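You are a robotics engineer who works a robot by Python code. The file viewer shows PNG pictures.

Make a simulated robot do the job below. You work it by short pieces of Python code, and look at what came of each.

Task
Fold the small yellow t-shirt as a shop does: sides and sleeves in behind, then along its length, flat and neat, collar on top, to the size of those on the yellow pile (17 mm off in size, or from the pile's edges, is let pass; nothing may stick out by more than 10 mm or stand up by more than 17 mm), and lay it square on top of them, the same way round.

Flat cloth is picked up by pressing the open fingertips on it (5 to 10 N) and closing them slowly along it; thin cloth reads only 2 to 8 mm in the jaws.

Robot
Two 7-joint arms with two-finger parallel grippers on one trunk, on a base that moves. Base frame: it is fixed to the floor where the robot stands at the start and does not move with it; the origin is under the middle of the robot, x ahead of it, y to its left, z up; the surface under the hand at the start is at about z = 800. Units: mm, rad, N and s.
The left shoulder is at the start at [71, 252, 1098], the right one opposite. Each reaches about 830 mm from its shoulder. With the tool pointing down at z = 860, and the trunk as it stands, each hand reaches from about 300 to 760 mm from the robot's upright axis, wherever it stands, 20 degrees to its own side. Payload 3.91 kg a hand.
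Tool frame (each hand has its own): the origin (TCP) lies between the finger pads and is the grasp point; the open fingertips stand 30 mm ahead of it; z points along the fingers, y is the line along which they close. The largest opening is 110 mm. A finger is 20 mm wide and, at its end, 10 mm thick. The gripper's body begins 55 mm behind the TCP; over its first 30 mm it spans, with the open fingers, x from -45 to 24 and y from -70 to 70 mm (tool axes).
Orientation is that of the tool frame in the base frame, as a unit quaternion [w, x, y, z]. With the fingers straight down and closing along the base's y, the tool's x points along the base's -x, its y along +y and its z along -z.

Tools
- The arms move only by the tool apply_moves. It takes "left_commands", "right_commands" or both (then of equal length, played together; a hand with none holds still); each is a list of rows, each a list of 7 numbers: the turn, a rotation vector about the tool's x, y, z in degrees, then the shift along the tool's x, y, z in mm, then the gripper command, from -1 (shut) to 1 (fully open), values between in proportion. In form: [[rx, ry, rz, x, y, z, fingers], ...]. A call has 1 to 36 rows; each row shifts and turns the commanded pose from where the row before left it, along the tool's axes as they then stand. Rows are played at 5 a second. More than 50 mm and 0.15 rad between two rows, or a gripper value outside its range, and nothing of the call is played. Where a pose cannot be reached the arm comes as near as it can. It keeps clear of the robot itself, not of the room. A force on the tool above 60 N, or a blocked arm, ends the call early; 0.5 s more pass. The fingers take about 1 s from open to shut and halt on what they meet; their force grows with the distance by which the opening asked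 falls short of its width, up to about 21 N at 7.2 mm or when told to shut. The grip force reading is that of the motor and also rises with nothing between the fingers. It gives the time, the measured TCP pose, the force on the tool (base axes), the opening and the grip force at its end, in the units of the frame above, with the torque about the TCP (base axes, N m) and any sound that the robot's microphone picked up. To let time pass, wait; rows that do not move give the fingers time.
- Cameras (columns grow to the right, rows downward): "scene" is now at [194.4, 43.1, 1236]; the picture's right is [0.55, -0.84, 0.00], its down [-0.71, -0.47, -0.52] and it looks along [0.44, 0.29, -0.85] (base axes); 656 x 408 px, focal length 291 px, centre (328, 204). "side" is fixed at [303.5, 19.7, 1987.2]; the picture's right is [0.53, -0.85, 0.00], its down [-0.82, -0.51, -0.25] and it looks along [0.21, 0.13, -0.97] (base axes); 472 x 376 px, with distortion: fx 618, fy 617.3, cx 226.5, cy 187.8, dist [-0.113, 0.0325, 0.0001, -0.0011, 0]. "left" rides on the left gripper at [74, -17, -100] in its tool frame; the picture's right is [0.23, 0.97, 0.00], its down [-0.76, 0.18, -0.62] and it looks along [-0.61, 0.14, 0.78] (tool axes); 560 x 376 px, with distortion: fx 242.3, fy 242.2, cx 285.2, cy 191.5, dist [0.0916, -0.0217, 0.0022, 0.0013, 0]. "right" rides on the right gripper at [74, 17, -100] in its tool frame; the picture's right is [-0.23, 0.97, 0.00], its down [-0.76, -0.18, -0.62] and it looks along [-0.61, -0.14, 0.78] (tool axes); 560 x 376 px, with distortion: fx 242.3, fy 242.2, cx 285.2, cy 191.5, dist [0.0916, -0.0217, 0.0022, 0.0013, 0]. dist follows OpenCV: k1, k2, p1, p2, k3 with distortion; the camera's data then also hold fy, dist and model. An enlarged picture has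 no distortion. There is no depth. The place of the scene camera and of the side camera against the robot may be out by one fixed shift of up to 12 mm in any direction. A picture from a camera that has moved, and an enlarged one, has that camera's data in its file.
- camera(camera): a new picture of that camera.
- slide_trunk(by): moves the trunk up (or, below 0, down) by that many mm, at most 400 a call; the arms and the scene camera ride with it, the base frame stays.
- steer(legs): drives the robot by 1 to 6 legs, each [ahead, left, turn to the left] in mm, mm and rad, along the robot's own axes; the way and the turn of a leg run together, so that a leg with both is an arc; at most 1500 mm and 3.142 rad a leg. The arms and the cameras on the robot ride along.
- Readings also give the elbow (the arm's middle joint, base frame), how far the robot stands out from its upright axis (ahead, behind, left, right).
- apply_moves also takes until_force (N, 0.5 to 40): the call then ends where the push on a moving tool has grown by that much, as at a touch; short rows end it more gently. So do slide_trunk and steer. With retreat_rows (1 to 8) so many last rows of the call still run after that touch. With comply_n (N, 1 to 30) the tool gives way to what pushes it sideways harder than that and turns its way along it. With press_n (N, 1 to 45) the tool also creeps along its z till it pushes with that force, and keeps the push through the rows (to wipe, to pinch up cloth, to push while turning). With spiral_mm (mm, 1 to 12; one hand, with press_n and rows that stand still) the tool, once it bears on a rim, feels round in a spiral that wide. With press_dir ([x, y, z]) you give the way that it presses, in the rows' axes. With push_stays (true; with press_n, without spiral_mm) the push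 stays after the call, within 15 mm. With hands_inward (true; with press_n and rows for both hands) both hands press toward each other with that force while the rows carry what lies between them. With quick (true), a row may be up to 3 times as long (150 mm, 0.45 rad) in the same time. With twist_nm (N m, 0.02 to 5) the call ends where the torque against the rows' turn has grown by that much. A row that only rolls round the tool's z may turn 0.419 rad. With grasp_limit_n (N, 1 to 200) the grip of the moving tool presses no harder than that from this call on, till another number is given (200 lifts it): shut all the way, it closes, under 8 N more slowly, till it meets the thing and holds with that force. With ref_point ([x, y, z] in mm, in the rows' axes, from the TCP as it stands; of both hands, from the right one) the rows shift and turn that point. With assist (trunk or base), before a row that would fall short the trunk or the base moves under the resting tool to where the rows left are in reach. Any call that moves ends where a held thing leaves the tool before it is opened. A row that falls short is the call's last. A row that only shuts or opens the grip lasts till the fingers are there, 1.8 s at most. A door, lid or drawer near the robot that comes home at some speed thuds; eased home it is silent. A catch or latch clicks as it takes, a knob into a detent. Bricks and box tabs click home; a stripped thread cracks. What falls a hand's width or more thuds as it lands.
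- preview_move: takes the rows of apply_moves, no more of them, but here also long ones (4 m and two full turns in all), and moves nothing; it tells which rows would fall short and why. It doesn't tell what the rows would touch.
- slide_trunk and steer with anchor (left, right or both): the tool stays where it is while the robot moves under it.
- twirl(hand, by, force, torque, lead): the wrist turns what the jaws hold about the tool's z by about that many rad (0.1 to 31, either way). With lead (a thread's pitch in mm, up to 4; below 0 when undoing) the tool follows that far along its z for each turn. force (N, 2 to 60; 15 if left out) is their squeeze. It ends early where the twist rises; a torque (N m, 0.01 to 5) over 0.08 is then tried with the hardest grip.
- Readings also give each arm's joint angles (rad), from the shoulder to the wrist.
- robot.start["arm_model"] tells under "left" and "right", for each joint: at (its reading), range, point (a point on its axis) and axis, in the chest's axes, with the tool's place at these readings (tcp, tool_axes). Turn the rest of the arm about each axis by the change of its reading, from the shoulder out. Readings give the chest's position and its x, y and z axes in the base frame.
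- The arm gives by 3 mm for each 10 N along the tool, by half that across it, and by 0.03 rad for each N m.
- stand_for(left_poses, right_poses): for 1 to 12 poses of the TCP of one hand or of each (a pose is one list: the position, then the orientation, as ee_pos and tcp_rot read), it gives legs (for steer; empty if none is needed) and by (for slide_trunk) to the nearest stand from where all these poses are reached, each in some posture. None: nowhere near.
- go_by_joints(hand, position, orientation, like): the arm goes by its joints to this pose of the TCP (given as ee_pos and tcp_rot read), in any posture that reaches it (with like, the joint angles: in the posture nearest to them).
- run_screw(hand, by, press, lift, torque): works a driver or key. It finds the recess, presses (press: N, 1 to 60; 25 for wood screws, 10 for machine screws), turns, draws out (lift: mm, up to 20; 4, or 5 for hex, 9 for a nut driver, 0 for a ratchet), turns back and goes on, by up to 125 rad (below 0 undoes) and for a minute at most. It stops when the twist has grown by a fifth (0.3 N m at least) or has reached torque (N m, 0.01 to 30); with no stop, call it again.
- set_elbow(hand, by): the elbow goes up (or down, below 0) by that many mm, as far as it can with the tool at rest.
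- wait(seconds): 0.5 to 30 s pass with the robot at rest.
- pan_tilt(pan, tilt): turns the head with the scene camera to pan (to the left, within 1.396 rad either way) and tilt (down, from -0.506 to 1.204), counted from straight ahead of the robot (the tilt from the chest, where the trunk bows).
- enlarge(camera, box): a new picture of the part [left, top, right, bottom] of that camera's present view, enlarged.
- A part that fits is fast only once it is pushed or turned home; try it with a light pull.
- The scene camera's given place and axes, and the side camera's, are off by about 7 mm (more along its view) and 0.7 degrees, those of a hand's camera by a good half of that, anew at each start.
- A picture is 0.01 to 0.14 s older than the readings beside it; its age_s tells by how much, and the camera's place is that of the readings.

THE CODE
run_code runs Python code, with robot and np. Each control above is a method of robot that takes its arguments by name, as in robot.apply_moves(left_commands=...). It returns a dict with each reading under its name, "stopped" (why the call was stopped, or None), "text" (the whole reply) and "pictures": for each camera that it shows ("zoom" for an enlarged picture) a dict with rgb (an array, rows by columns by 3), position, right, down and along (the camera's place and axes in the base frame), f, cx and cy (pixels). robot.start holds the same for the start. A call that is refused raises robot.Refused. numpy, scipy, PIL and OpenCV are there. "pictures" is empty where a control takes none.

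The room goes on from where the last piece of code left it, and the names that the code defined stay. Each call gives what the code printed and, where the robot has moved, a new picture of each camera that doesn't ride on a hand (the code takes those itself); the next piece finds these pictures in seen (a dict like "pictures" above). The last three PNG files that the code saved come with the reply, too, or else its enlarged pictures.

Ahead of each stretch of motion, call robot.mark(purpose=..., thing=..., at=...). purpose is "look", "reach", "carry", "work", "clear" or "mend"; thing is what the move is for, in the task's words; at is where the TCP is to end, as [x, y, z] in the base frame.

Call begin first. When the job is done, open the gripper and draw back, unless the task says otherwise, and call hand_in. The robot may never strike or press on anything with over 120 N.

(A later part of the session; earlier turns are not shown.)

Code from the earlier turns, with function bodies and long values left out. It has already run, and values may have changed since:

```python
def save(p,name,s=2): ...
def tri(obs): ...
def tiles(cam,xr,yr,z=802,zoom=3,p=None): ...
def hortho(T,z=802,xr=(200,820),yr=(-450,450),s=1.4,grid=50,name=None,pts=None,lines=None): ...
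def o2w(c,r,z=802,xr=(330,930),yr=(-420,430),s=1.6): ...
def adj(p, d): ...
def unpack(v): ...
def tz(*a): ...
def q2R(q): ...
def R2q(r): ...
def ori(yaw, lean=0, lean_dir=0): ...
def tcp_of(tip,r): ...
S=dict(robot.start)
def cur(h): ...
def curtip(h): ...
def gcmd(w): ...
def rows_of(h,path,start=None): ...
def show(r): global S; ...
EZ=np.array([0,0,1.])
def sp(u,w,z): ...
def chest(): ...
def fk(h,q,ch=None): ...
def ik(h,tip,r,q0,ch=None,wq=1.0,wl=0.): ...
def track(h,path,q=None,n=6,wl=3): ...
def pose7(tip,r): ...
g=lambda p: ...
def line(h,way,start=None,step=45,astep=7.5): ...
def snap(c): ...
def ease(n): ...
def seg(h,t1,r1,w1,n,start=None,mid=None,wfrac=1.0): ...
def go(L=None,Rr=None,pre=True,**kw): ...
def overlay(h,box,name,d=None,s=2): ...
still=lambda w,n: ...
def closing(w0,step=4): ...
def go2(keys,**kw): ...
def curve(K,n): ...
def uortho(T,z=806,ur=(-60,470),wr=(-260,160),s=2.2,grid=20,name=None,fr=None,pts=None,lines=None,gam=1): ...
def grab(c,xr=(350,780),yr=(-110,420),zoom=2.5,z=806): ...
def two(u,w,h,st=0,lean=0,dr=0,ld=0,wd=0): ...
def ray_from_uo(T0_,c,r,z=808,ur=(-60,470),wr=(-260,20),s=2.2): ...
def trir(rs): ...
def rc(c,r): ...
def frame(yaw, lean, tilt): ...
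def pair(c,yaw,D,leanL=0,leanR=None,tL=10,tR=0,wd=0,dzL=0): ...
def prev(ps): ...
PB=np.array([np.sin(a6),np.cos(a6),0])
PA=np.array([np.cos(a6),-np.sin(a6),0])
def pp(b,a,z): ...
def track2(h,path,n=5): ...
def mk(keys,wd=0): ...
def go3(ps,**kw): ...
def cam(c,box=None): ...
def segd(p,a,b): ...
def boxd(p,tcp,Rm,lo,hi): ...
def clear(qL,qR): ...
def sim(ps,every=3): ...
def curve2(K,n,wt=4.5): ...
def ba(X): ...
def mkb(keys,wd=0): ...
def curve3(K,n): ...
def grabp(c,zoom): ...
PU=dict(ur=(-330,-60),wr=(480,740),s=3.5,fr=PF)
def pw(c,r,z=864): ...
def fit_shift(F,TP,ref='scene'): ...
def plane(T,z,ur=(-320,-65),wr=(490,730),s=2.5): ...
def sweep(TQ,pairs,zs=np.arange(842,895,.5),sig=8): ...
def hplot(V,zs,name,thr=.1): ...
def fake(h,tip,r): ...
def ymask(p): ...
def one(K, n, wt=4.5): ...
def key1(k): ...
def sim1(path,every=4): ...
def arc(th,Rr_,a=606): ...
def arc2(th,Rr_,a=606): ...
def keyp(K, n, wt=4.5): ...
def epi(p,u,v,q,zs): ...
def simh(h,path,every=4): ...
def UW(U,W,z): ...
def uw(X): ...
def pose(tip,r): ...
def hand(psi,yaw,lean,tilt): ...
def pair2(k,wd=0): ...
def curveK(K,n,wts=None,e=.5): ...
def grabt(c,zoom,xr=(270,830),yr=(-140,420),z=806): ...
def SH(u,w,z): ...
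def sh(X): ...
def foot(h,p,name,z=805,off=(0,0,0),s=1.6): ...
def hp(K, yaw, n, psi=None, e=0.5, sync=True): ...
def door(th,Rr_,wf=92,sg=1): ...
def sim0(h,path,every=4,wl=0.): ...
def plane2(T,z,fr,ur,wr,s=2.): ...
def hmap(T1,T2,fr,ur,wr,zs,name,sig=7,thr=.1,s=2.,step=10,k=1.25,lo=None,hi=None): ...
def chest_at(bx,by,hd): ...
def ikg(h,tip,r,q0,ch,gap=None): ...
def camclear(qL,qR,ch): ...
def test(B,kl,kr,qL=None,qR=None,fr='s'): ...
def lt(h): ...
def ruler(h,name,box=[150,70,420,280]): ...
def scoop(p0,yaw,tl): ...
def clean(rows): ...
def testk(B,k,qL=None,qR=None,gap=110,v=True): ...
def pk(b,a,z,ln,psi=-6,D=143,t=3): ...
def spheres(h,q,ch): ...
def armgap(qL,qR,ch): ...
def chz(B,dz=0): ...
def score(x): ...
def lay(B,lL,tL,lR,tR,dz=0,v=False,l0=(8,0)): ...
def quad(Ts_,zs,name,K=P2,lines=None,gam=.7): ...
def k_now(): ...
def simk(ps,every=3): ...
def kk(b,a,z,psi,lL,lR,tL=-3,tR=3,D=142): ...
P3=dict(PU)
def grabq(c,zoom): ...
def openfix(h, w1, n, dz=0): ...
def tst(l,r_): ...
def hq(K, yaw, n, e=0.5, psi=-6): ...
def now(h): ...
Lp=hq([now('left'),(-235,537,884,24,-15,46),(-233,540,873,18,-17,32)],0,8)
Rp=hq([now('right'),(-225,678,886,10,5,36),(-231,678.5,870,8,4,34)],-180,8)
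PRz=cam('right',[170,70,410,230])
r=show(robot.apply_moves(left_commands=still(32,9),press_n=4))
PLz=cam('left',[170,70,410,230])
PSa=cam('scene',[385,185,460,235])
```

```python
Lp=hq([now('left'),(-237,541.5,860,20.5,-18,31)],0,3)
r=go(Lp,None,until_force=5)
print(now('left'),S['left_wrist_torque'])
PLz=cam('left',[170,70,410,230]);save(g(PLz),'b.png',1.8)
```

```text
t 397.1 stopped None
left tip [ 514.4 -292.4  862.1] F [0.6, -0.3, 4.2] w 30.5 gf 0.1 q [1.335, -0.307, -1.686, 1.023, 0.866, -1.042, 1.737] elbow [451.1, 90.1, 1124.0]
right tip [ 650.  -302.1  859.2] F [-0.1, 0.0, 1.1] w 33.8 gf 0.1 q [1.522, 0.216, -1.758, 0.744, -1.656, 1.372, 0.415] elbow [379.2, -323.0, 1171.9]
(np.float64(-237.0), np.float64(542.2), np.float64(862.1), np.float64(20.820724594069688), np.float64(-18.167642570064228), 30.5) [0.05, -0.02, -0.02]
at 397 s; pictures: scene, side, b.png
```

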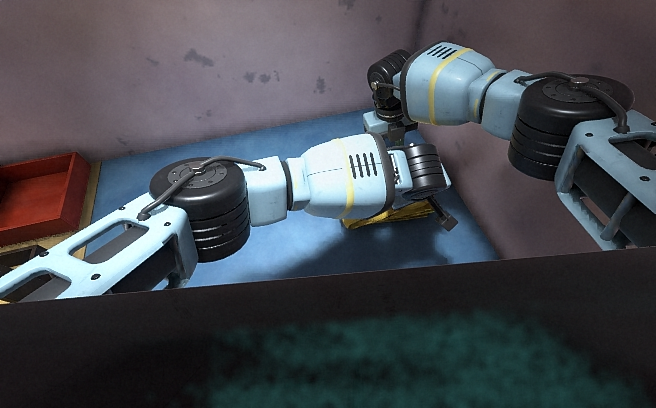

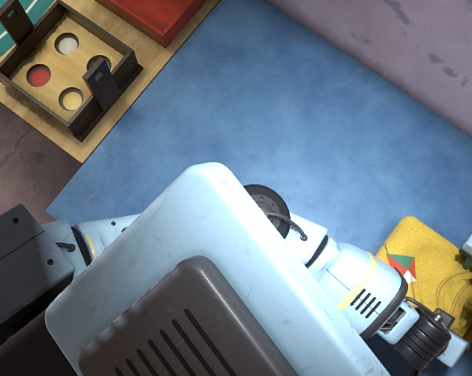

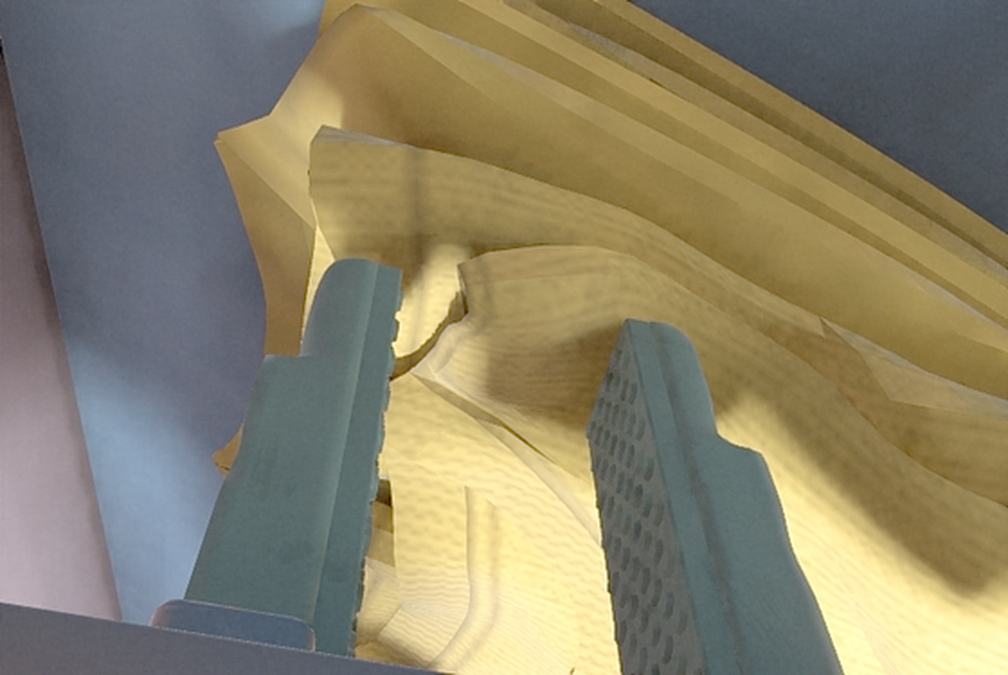

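```python
def closefix(h,dz=0,wend=4):
    t,rr=curtip(h),cur(h)[1];y=rr.apply([0,1,0]);y=-y if y@PB>0 else y;w0=S[h+'_width']
    ws=np.linspace(w0,wend,15)[1:];cm=[w0-4,w0-4,w0-8,w0-8,w0-12,w0-12,w0-16,w0-16,12.5,12.5,0,0,0,0]
    return [(t+y*(w-w0)/2+dz*min(1,(i+1)/2)*EZ,rr,c) for i,(w,c) in enumerate(zip(ws,cm))]+[(t+y*(wend-w0)/2+dz*EZ,rr,0)]*2
Lp,Rp=closefix('left',0),closefix('right',-1.5)
robot.mark(purpose='work',thing='folded small yellow t-shirt: pinch the shoulders of the top half',at=[float(x) for x in tcp_of(Lp[-1][0],Lp[-1][1])])
r=go(Lp,Rp)
print(now('left'),now('right'))
ruler('left','a.png',[200,80,400,214]);ruler('right','b.png',[180,80,380,214])
```

```text
t 400.5 stopped None
left tip [ 514.3 -281.1  857.2] F [0.2, -1.3, 3.2] w 3.2 gf 3.1 q [1.326, -0.265, -1.689, 1.086, 0.845, -1.045, 1.758] elbow [458.9, 102.0, 1120.0]
right tip [ 650.9 -287.8  855.1] F [0.0, -1.6, 3.3] w 3.8 gf 4.9 q [1.515, 0.195, -1.758, 0.745, -1.66, 1.367, 0.433] elbow [381.2, -316.0, 1169.0]
(np.float64(-225.8), np.float64(540.8), np.float64(857.2), np.float64(21.074832965909682), np.float64(-18.039390421276288), 3.2) (np.float64(-218.2), np.float64(677.4), np.float64(855.1), np.float64(7.902749403245883), np.float64(3.8288838238295946), 3.8)
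at 401 s; pictures: scene, side, a.png, b.png
```

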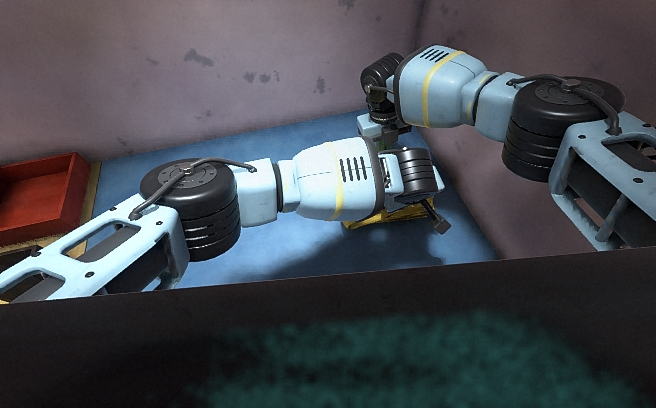

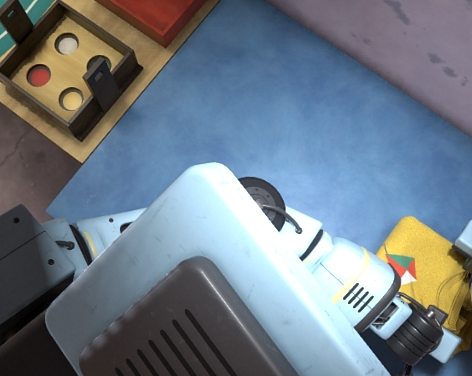

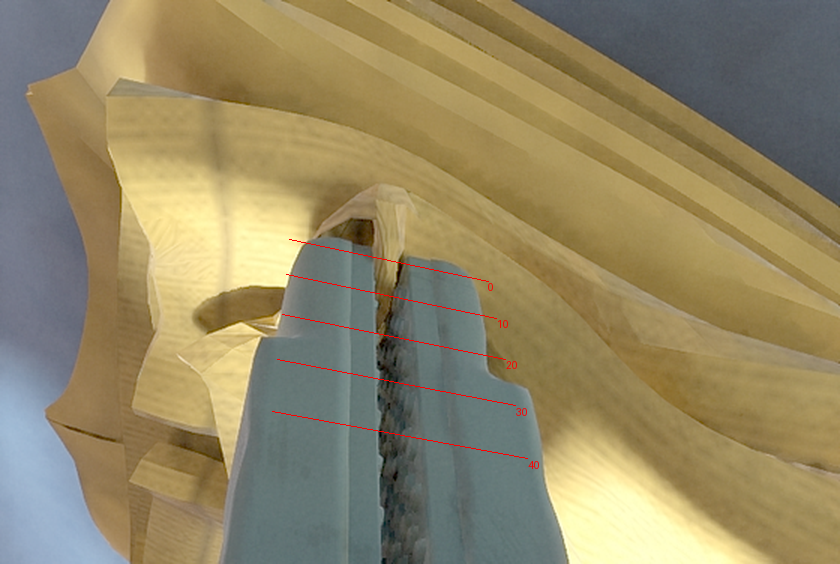

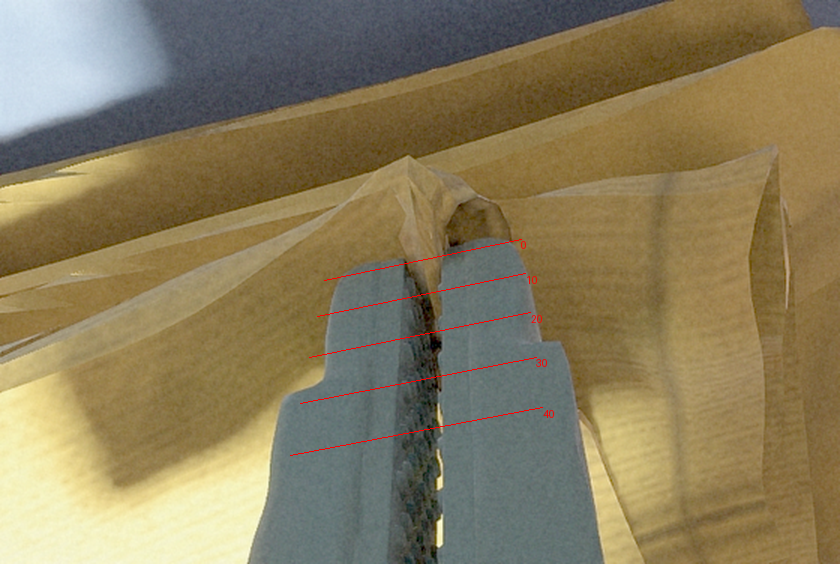

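```python
nl,nr=now('left'),now('right')
Lp=hq([(*nl[:5],0),(-228,539,890,23,-18,0),(-238,535,916,26,-18,0),(-251,531,921,30,-18,0)],0,12)
Rp=hq([(*nr[:5],0),(-221,677,889,10,4,0),(-232,676.5,916,13,4,0),(-246,676,921,17,4,0)],-180,12)
simk(list(zip(Lp,Rp)),4)
robot.mark(purpose='work',thing='folded small yellow t-shirt: draw the top half forward till the collar is over the pile\'s',at=[float(x) for x in tcp_of(pp(-266,528,868),hand(-6,0,33,-18))])
r=go(Lp,Rp)
print(now('left'),now('right'))
TLp=grabq('left',3);TRp=grabq('right',3);Tcp=grabq('scene',5);Tsp=grabq('side',5)
quad([TLp,TRp,Tcp,Tsp],[850]*4,'a.png',K=P3,gam=.6)
PR=cam('right');save(g(PR),'b.png',1.8)
PL=cam('left');save(g(PL),'c.png',1.8)
```

```text
3 [-224.1  608.2  886.2] e 0.0 0.0 arm 24 wall 38 (10, 6) [ 1.34 -0.23 -1.63  1.17  0.83 -1.1   1.77] [ 1.57  0.22 -1.76  0.83 -1.67  1.43  0.48]
7 [-236.3  605.5  916.9] e 0.0 0.0 arm 29 wall 29 (10, 6) [ 1.36 -0.22 -1.58  1.23  0.81 -1.11  1.81] [ 1.63  0.25 -1.78  0.89 -1.68  1.49  0.52]
11 [-248.5  603.5  921. ] e 0.0 0.0 arm 33 wall 30 (10, 6) [ 1.34 -0.22 -1.57  1.24  0.77 -1.06  1.83] [ 1.64  0.25 -1.81  0.9  -1.71  1.51  0.53]
t 403.6 stopped None
left tip [ 502.9 -304.7  919. ] F [0.7, 0.2, -0.2] w 3.0 gf 2.9 q [1.379, -0.227, -1.614, 1.229, 0.815, -1.037, 1.861] elbow [471.9, 110.0, 1136.0]
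right tip [ 647.1 -314.5  921.5] F [-0.6, -0.3, 0.7] w 3.2 gf 4.1 q [1.641, 0.243, -1.808, 0.89, -1.712, 1.511, 0.534] elbow [382.0, -333.0, 1209.0]
(np.float64(-250.5), np.float64(532.0), np.float64(919.0), np.float64(29.44214350972965), np.float64(-17.884443893153502), 3.0) (np.float64(-245.1), np.float64(676.4), np.float64(921.5), np.float64(17.01767697299622), np.float64(4.009904528551032), 3.2)
at 404 s; pictures: scene, side, a.png, b.png, c.png
```

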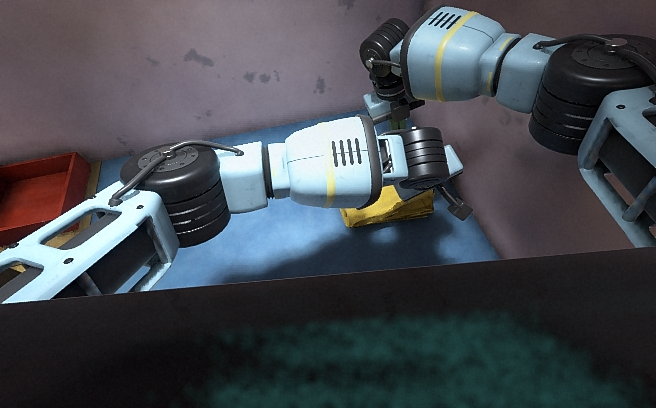

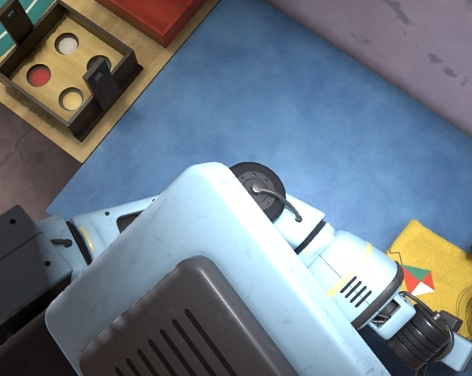

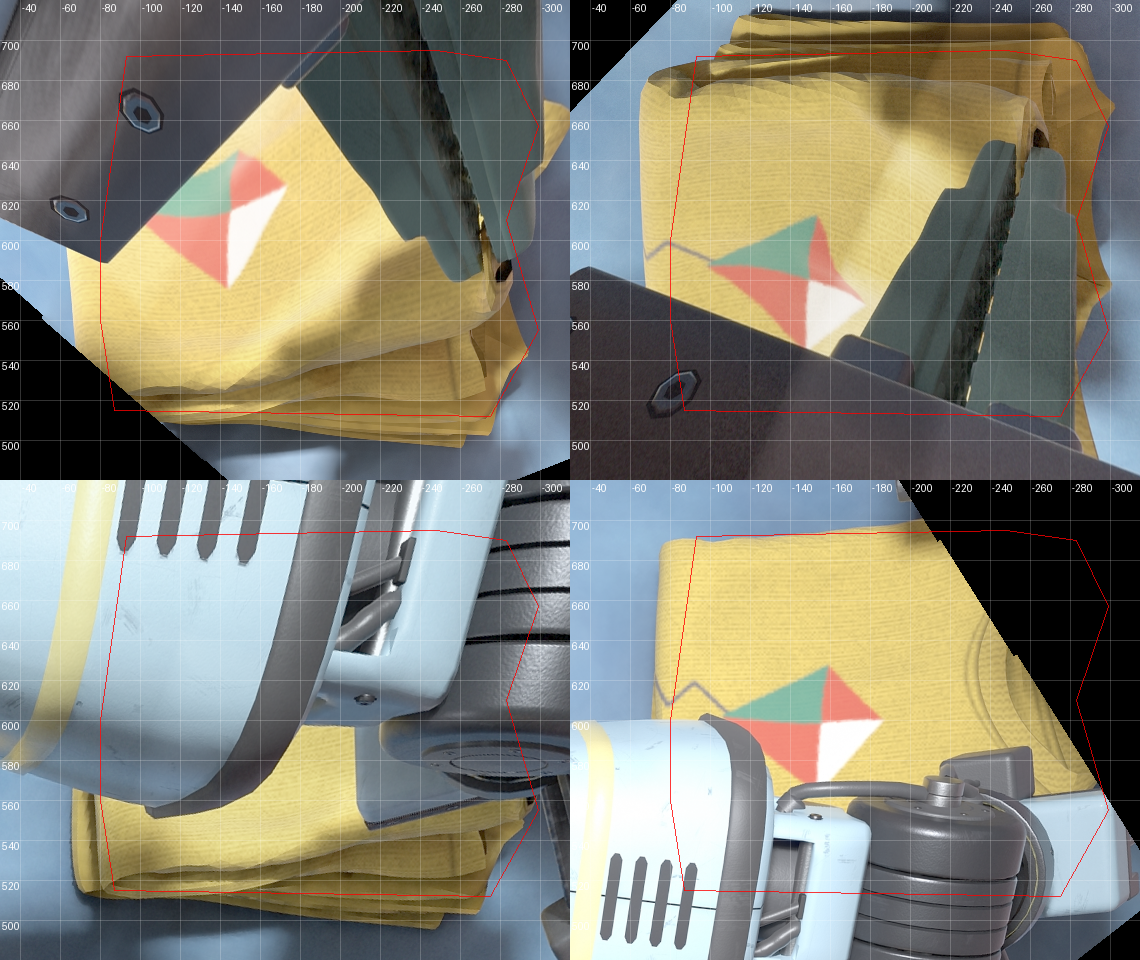

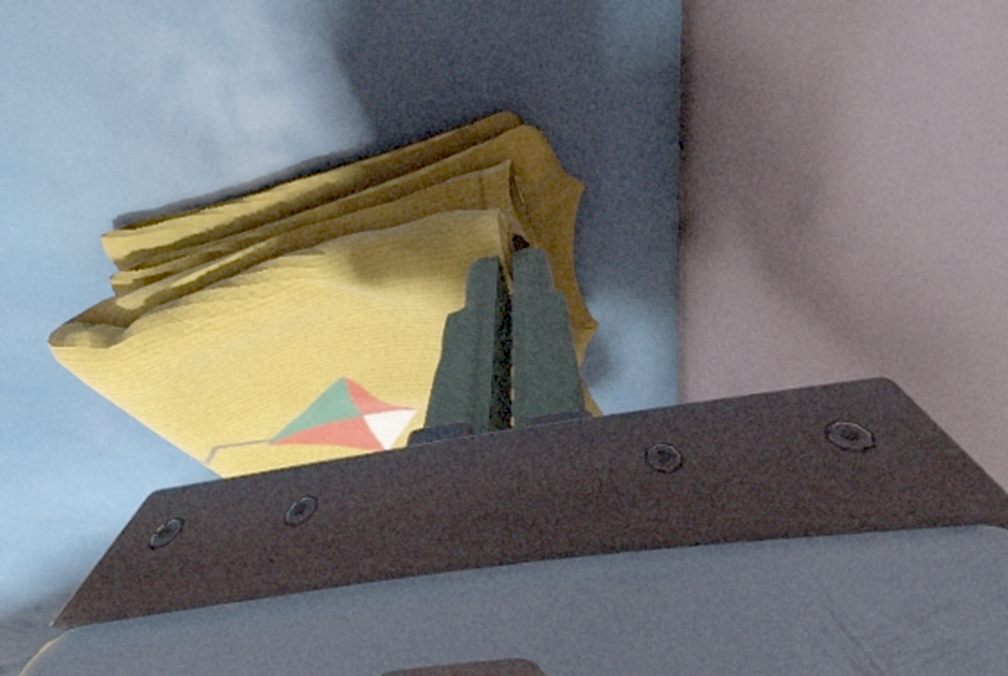

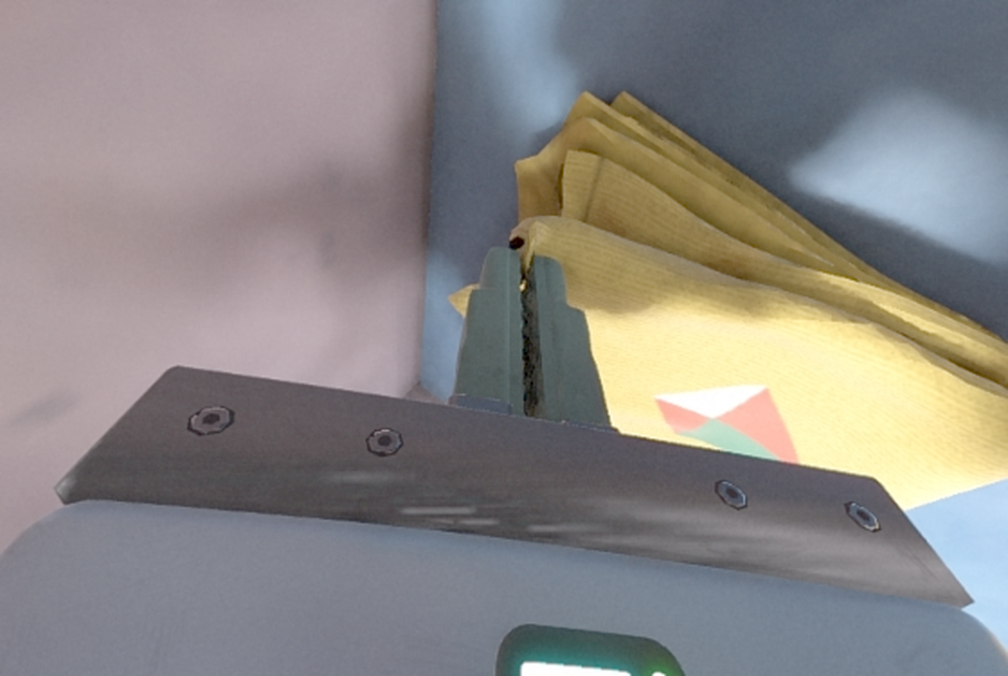

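```python
nl,nr=now('left'),now('right')
Lp=hq([(*nl[:5],0),(-261,529.5,898,32,-19,0),(-266,528,869,33,-20,0)],0,9)
Rp=hq([(*nr[:5],0),(-257,676,898,20,4,0),(-263,676,867,22,4,0)],-180,9)
simk(list(zip(Lp,Rp)),3)
r=go(Lp,Rp)
print(now('left'),now('right'))
TLp=grabq('left',3);TRp=grabq('right',3);Tcp=grabq('scene',5);Tsp=grabq('side',5)
quad([TLp,TRp,Tcp,Tsp],[855]*4,'a.png',K=P3,gam=.6)
PR=cam('right');save(g(PR),'b.png',1.8)
PL=cam('left');save(g(PL),'c.png',1.8)
```

```text
2 [-255.3  603.2  907.9] e 0.0 0.0 arm 34 wall 34 (10, 6) [ 1.34 -0.24 -1.62  1.2   0.76 -1.    1.87] [ 1.62  0.23 -1.83  0.87 -1.73  1.5   0.53]
5 [-261.8  602.4  886.8] e 0.0 0.0 arm 36 wall 43 (10, 6) [ 1.28 -0.26 -1.62  1.16  0.69 -0.95  1.88] [ 1.58  0.21 -1.85  0.81 -1.77  1.47  0.52]
8 [-264.5  602.   868. ] e 0.0 0.0 arm 36 wall 53 (10, 6) [ 1.24 -0.27 -1.62  1.11  0.63 -0.92  1.88] [ 1.54  0.18 -1.86  0.75 -1.79  1.44  0.51]
t 406.0 stopped None
left tip [ 498.3 -320.1  869.5] F [0.9, -0.1, 0.2] w 3.0 gf 3.0 q [1.278, -0.272, -1.681, 1.112, 0.667, -0.892, 1.927] elbow [451.1, 101.8, 1107.1]
right tip [ 644.9 -332.   867.4] F [-1.2, -0.9, 1.3] w 3.2 gf 3.8 q [1.548, 0.173, -1.868, 0.742, -1.782, 1.442, 0.506] elbow [384.9, -310.9, 1177.1]
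(np.float64(-266.3), np.float64(529.1), np.float64(869.5), np.float64(33.243253875127735), np.float64(-20.27132473085832), 3.0) (np.float64(-262.8), np.float64(676.1), np.float64(867.4), np.float64(22.165833366901314), np.float64(4.083519078566016), 3.2)
at 406 s; pictures: scene, side, a.png, b.png, c.png
```

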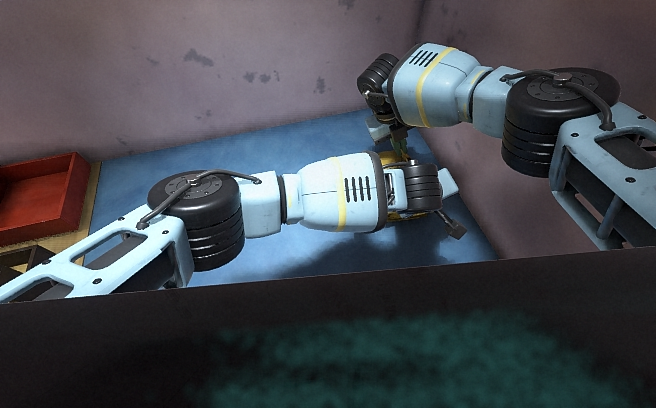

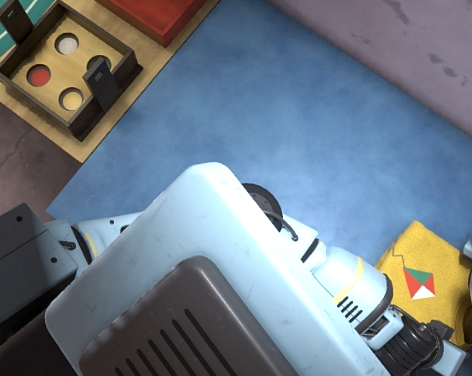

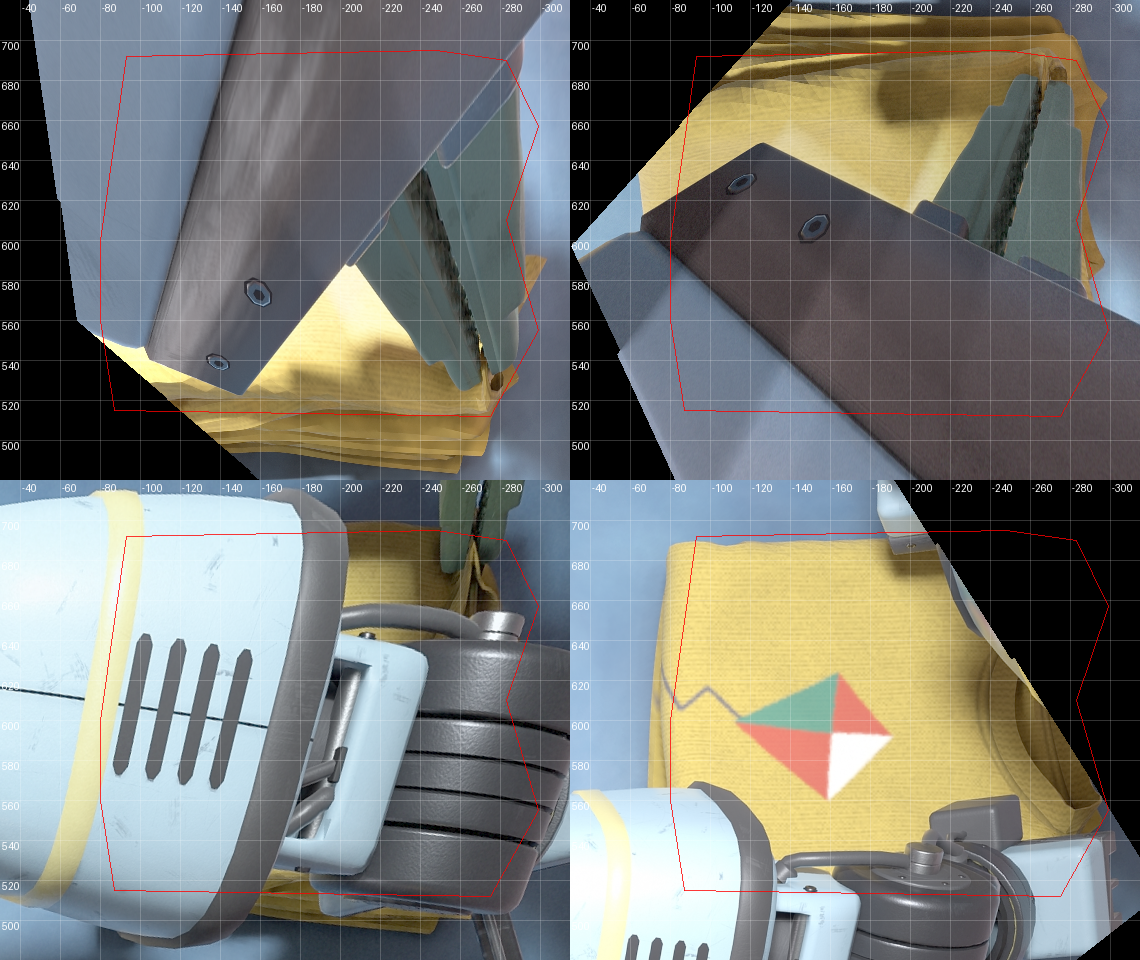

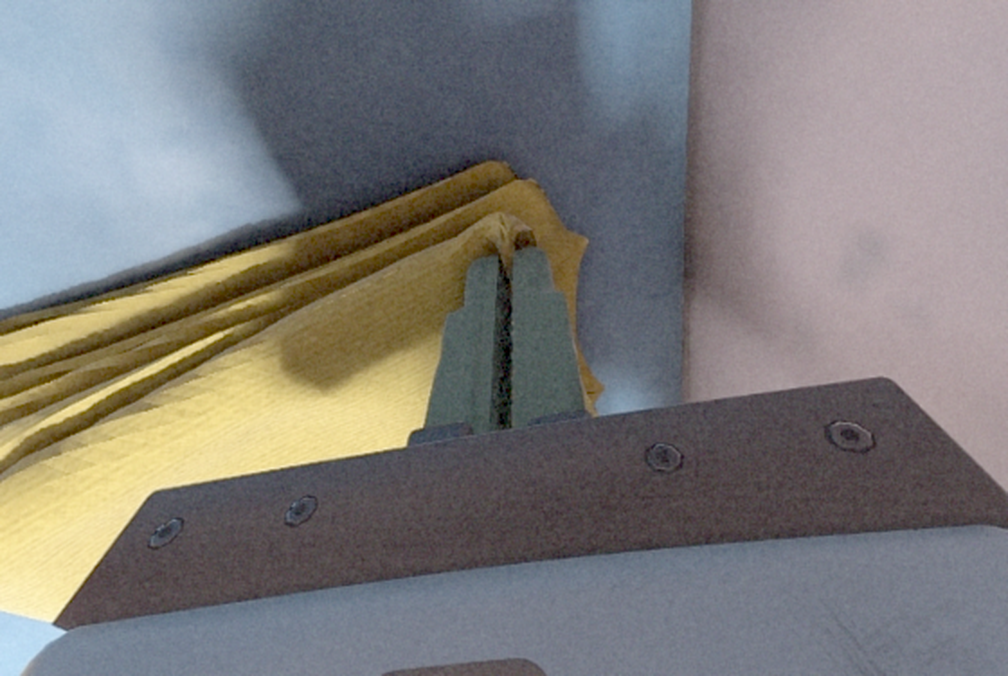

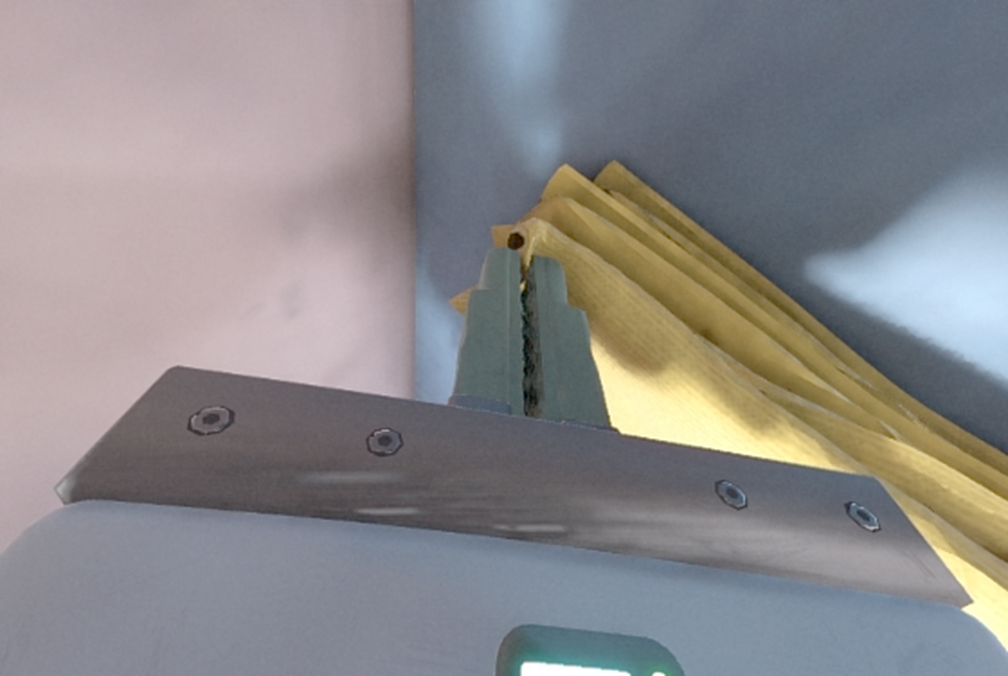

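```python
Lp,Rp=openfix('left',26,5),openfix('right',26,5)
def key_of(p): 
    z=-p[1].apply([0,0,1]);return (*ba(p[0]),np.degrees(np.arctan2(z@PB,z[2])),np.degrees(np.arcsin(z@PA)),p[2])
kl,kr=key_of(Lp[-1]),key_of(Rp[-1])
Lp+=hq([kl,(-272,529,898,33,-20,34),(-252,528,925,32,-19,36)],0,8)
Rp+=hq([kr,(-271,676,895,22,4,34),(-250,678,925,20,4,36)],-180,8)
simk(list(zip(Lp,Rp)),4)
robot.mark(purpose='clear',thing='folded small yellow t-shirt on the pile',at=[float(x) for x in tcp_of(Lp[-1][0],Lp[-1][1])])
r=go(Lp,Rp)
TLp=grabq('left',3);TRp=grabq('right',3);Tcp=grabq('scene',5);Tsp=grabq('side',5)
quad([TLp,TRp,Tcp,Tsp],[860]*4,'a.png',K=P3,gam=.6)
PR=cam('right',[20,30,380,270]);save(g(PR),'b.png',1.8)
PL=cam('left',[200,30,560,270]);save(g(PL),'c.png',1.8)
```

```text
3 [-273.1  602.6  872.9] e 0.0 0.0 arm 34 wall 48 (10, 6) [ 1.25 -0.3  -1.63  1.08  0.65 -0.91  1.88] [ 1.55  0.19 -1.85  0.76 -1.79  1.45  0.5 ]
7 [-273.   602.5  888.9] e 0.0 0.0 arm 34 wall 39 (10, 6) [ 1.26 -0.29 -1.59  1.12  0.65 -0.96  1.87] [ 1.58  0.22 -1.84  0.81 -1.79  1.48  0.51]
11 [-255.8  602.9  919.8] e 0.0 0.0 arm 37 wall 35 (10, 6) [ 1.31 -0.22 -1.55  1.25  0.7  -1.05  1.86] [ 1.63  0.23 -1.82  0.87 -1.76  1.53  0.53]
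12 [-251.  603.  925.] e 0.0 0.0 arm 38 wall 36 (10, 6) [ 1.32 -0.21 -1.55  1.28  0.71 -1.07  1.86] [ 1.64  0.23 -1.81  0.88 -1.75  1.54  0.54]
t 409.1 stopped None
left tip [ 497.8 -304.9  923.9] F [0.3, 0.2, -0.1] w 34.0 gf 0.1 q [1.377, -0.202, -1.625, 1.292, 0.754, -1.021, 1.929] elbow [476.1, 116.9, 1134.0]
right tip [ 647.9 -320.1  924.7] F [-0.5, -0.6, 0.6] w 34.3 gf 0.0 q [1.648, 0.229, -1.827, 0.885, -1.74, 1.529, 0.543] elbow [384.0, -329.1, 1211.0]
at 409 s; pictures: scene, side, a.png, b.png, c.png
```

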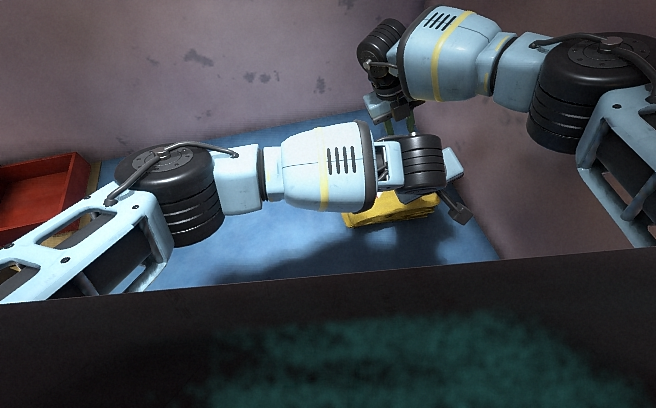

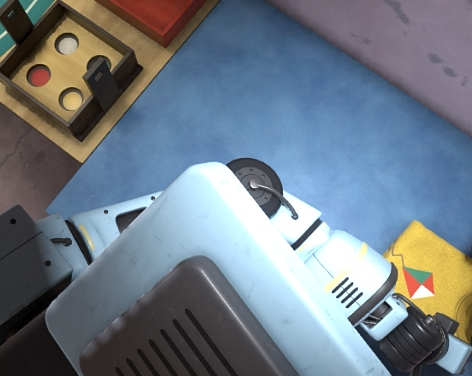

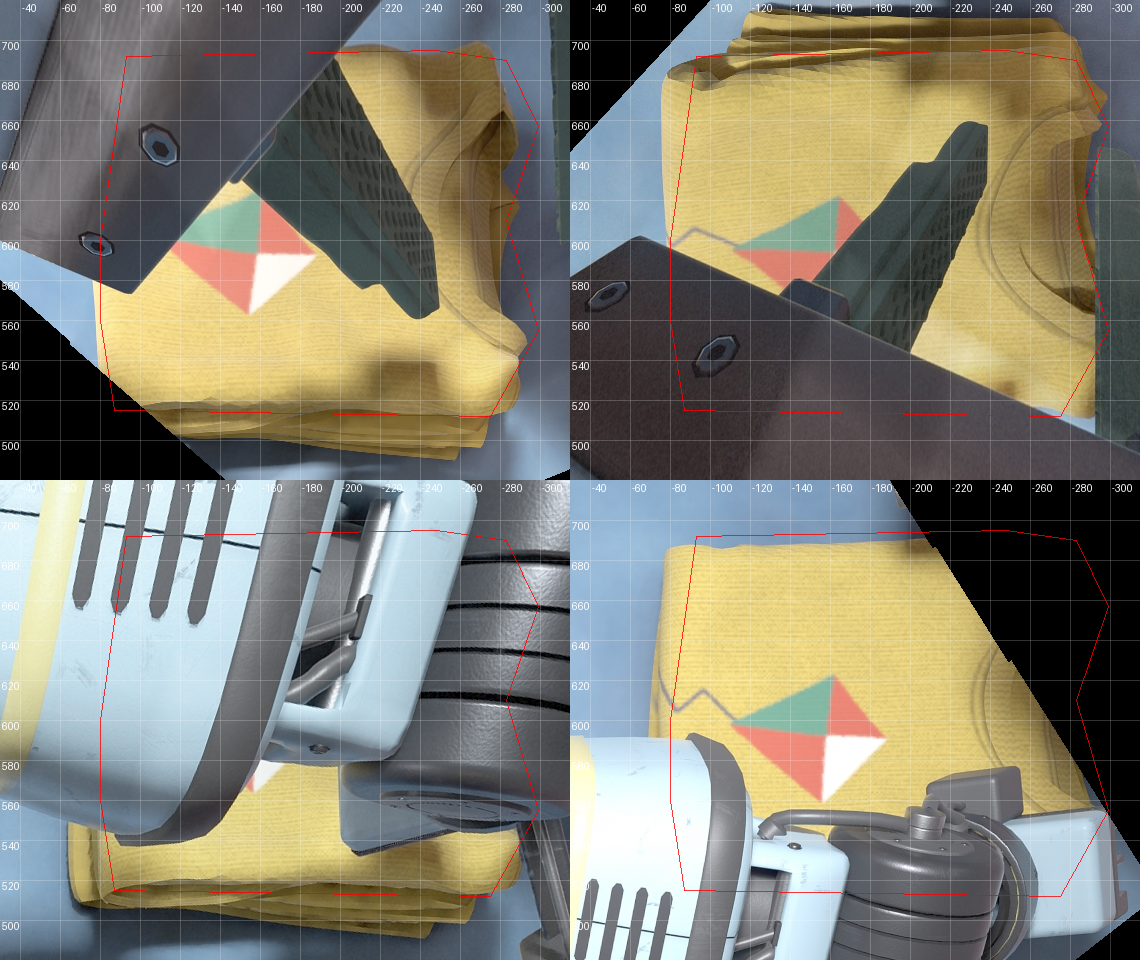

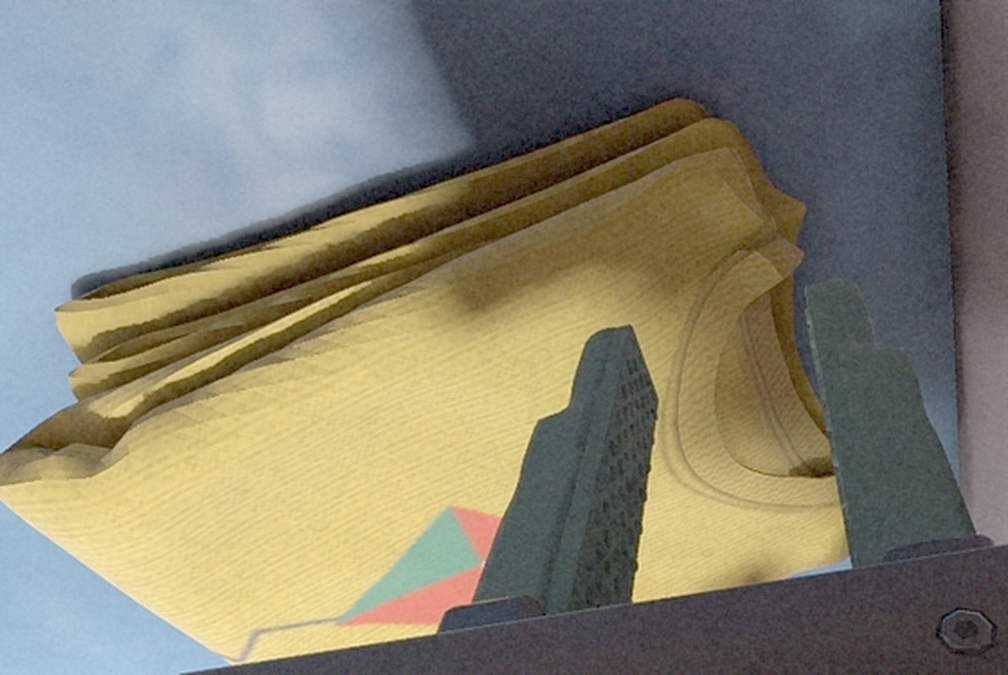

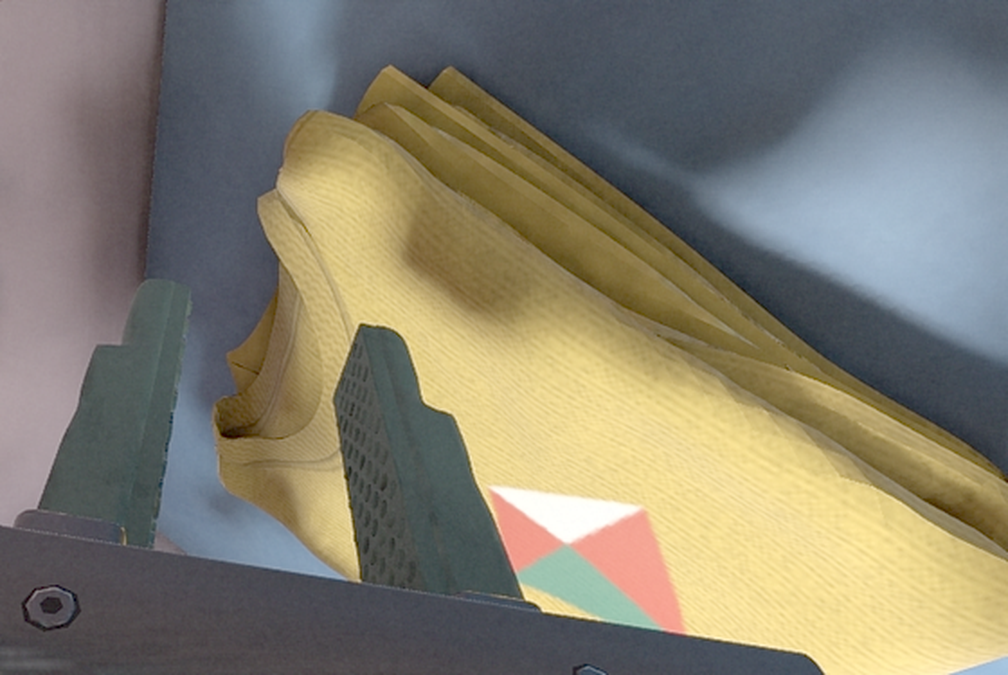

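```python
def tri_ortho(obs,z0):
    # obs: (tiles, b, a) as read in ortho pictures made at height z0
    A=np.zeros((3,3));B=np.zeros(3);rs=[]
    for T,b,a in obs:
        c=T[0]['position'];d=pp(b,a,z0)-c;d/=np.linalg.norm(d);M=np.eye(3)-np.outer(d,d);A+=M;B+=M@c;rs.append((c,d))
    X=np.linalg.solve(A,B);return ba(X),[round(float(np.linalg.norm(np.cross(X-c,d))),1) for c,d in rs]
P4=dict(PU);P4.update(s=4,ur=(-200,-60),wr=(550,650))
quad([TLp,TRp,Tcp,Tsp],[860]*4,'a.png',K=P4,gam=.8)
PRf=cam('right',[0,120,150,220]);save(g(PRf),'b.png',2)
PSn=cam('scene',[335,185,450,235]);save(g(PSn),'c.png',2)
print([ba(T[0]['position']) for T in(TLp,TRp,Tcp,Tsp)])
```

```text
[array([-216.2,  416.7, 1016.8]), array([-225.4,  759.6, 1046.9]), array([  41.5,  234.5, 1408.7]), array([  55.5,  294.1, 1992.1])]
at 409 s; pictures: a.png, b.png, c.png
```

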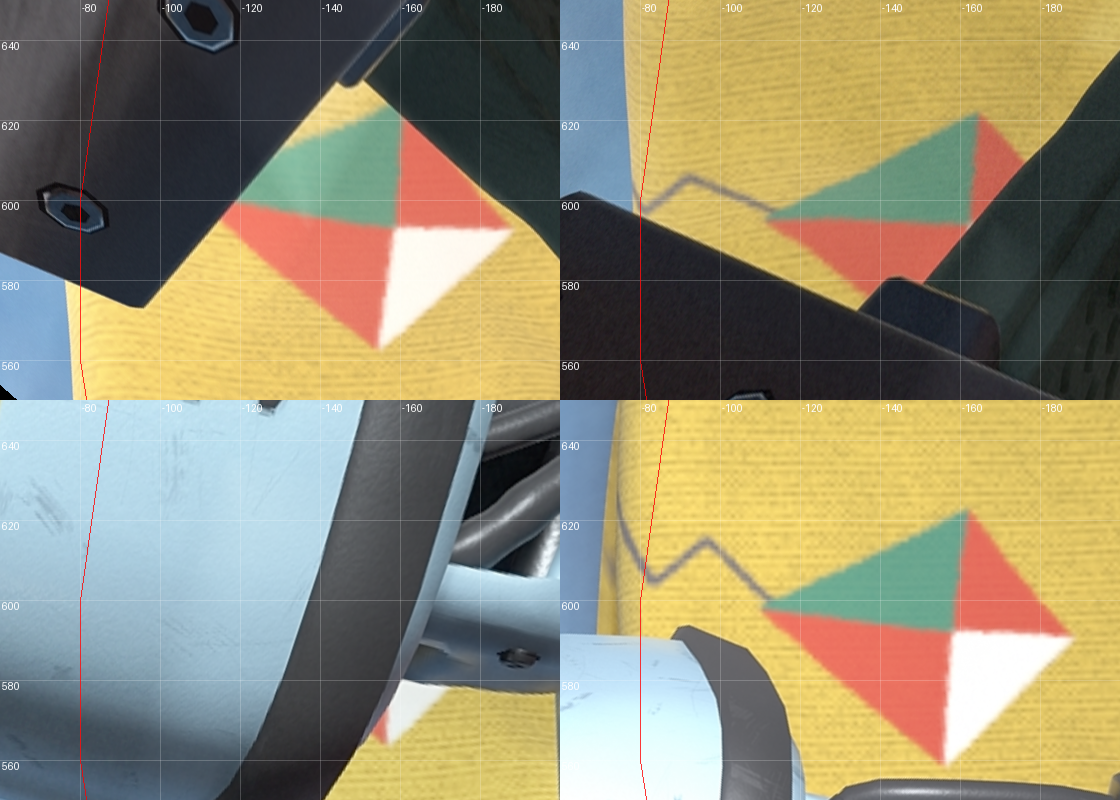

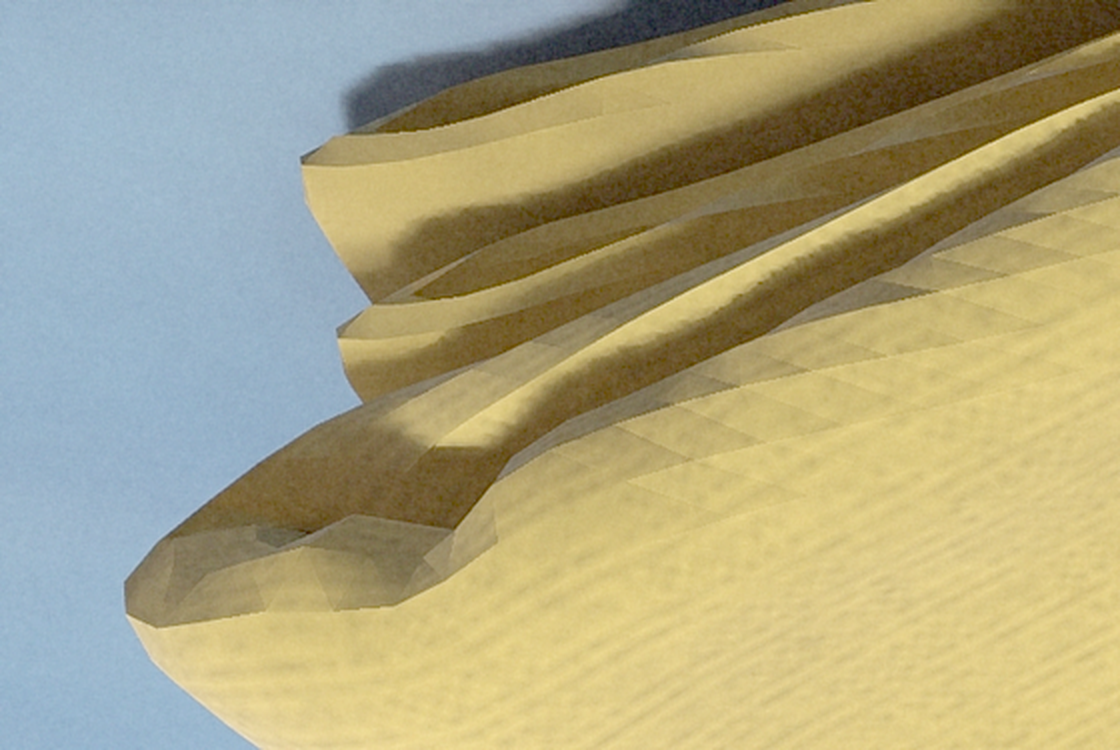

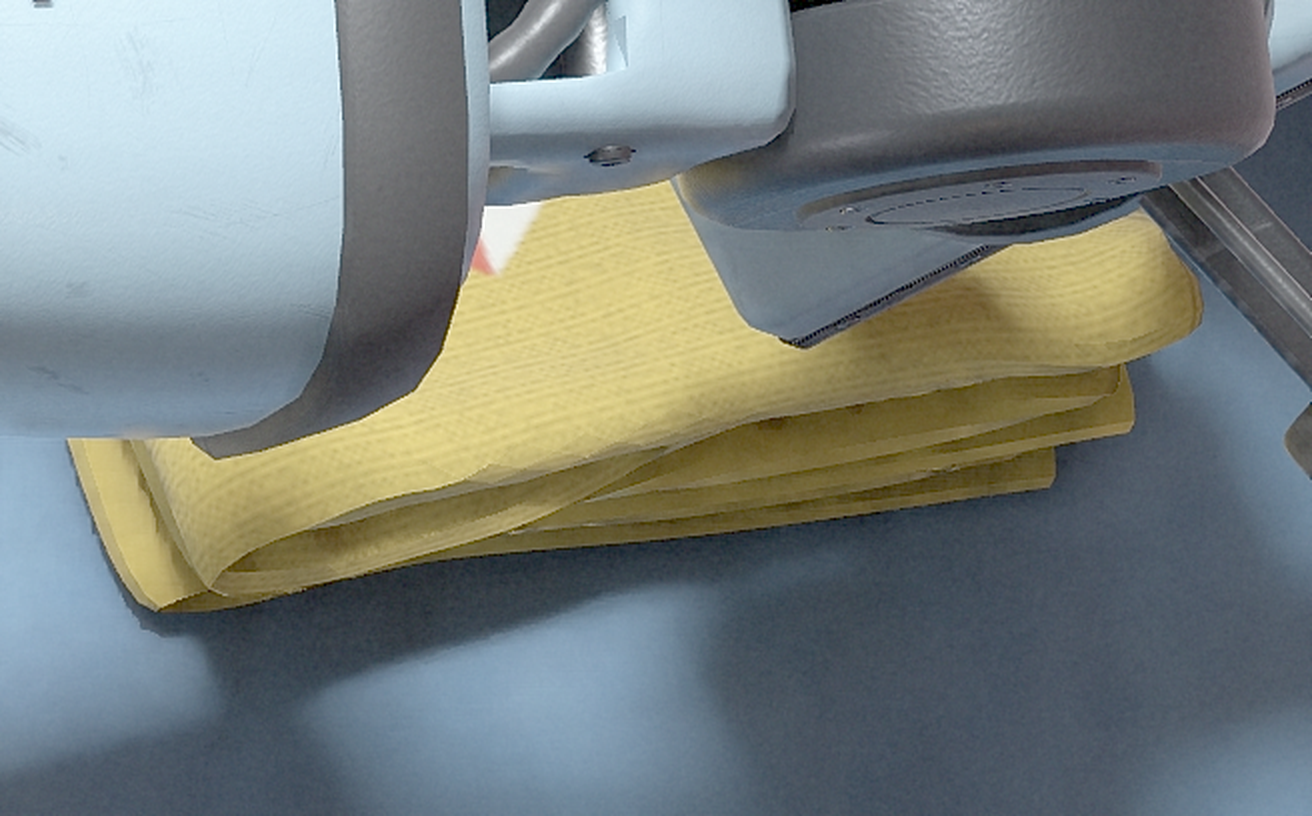

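```python
P5=dict(PU);P5.update(s=4.5,ur=(-315,-205),wr=(495,715))
TL5=grabt('left',4,xr=(470,700),yr=(-390,-250),z=860);TR5=grabt('right',4,xr=(470,700),yr=(-390,-250),z=860)
quad([TL5,TR5],[860]*2,'a.png',K=P5,gam=.55)
PLc=cam('left',[260,55,400,215]);save(g(PLc),'b.png',2.2)
PRc=cam('right',[240,55,360,240]);save(g(PRc),'c.png',2.2)
```

```text
at 409 s; pictures: a.png, b.png, c.png
```

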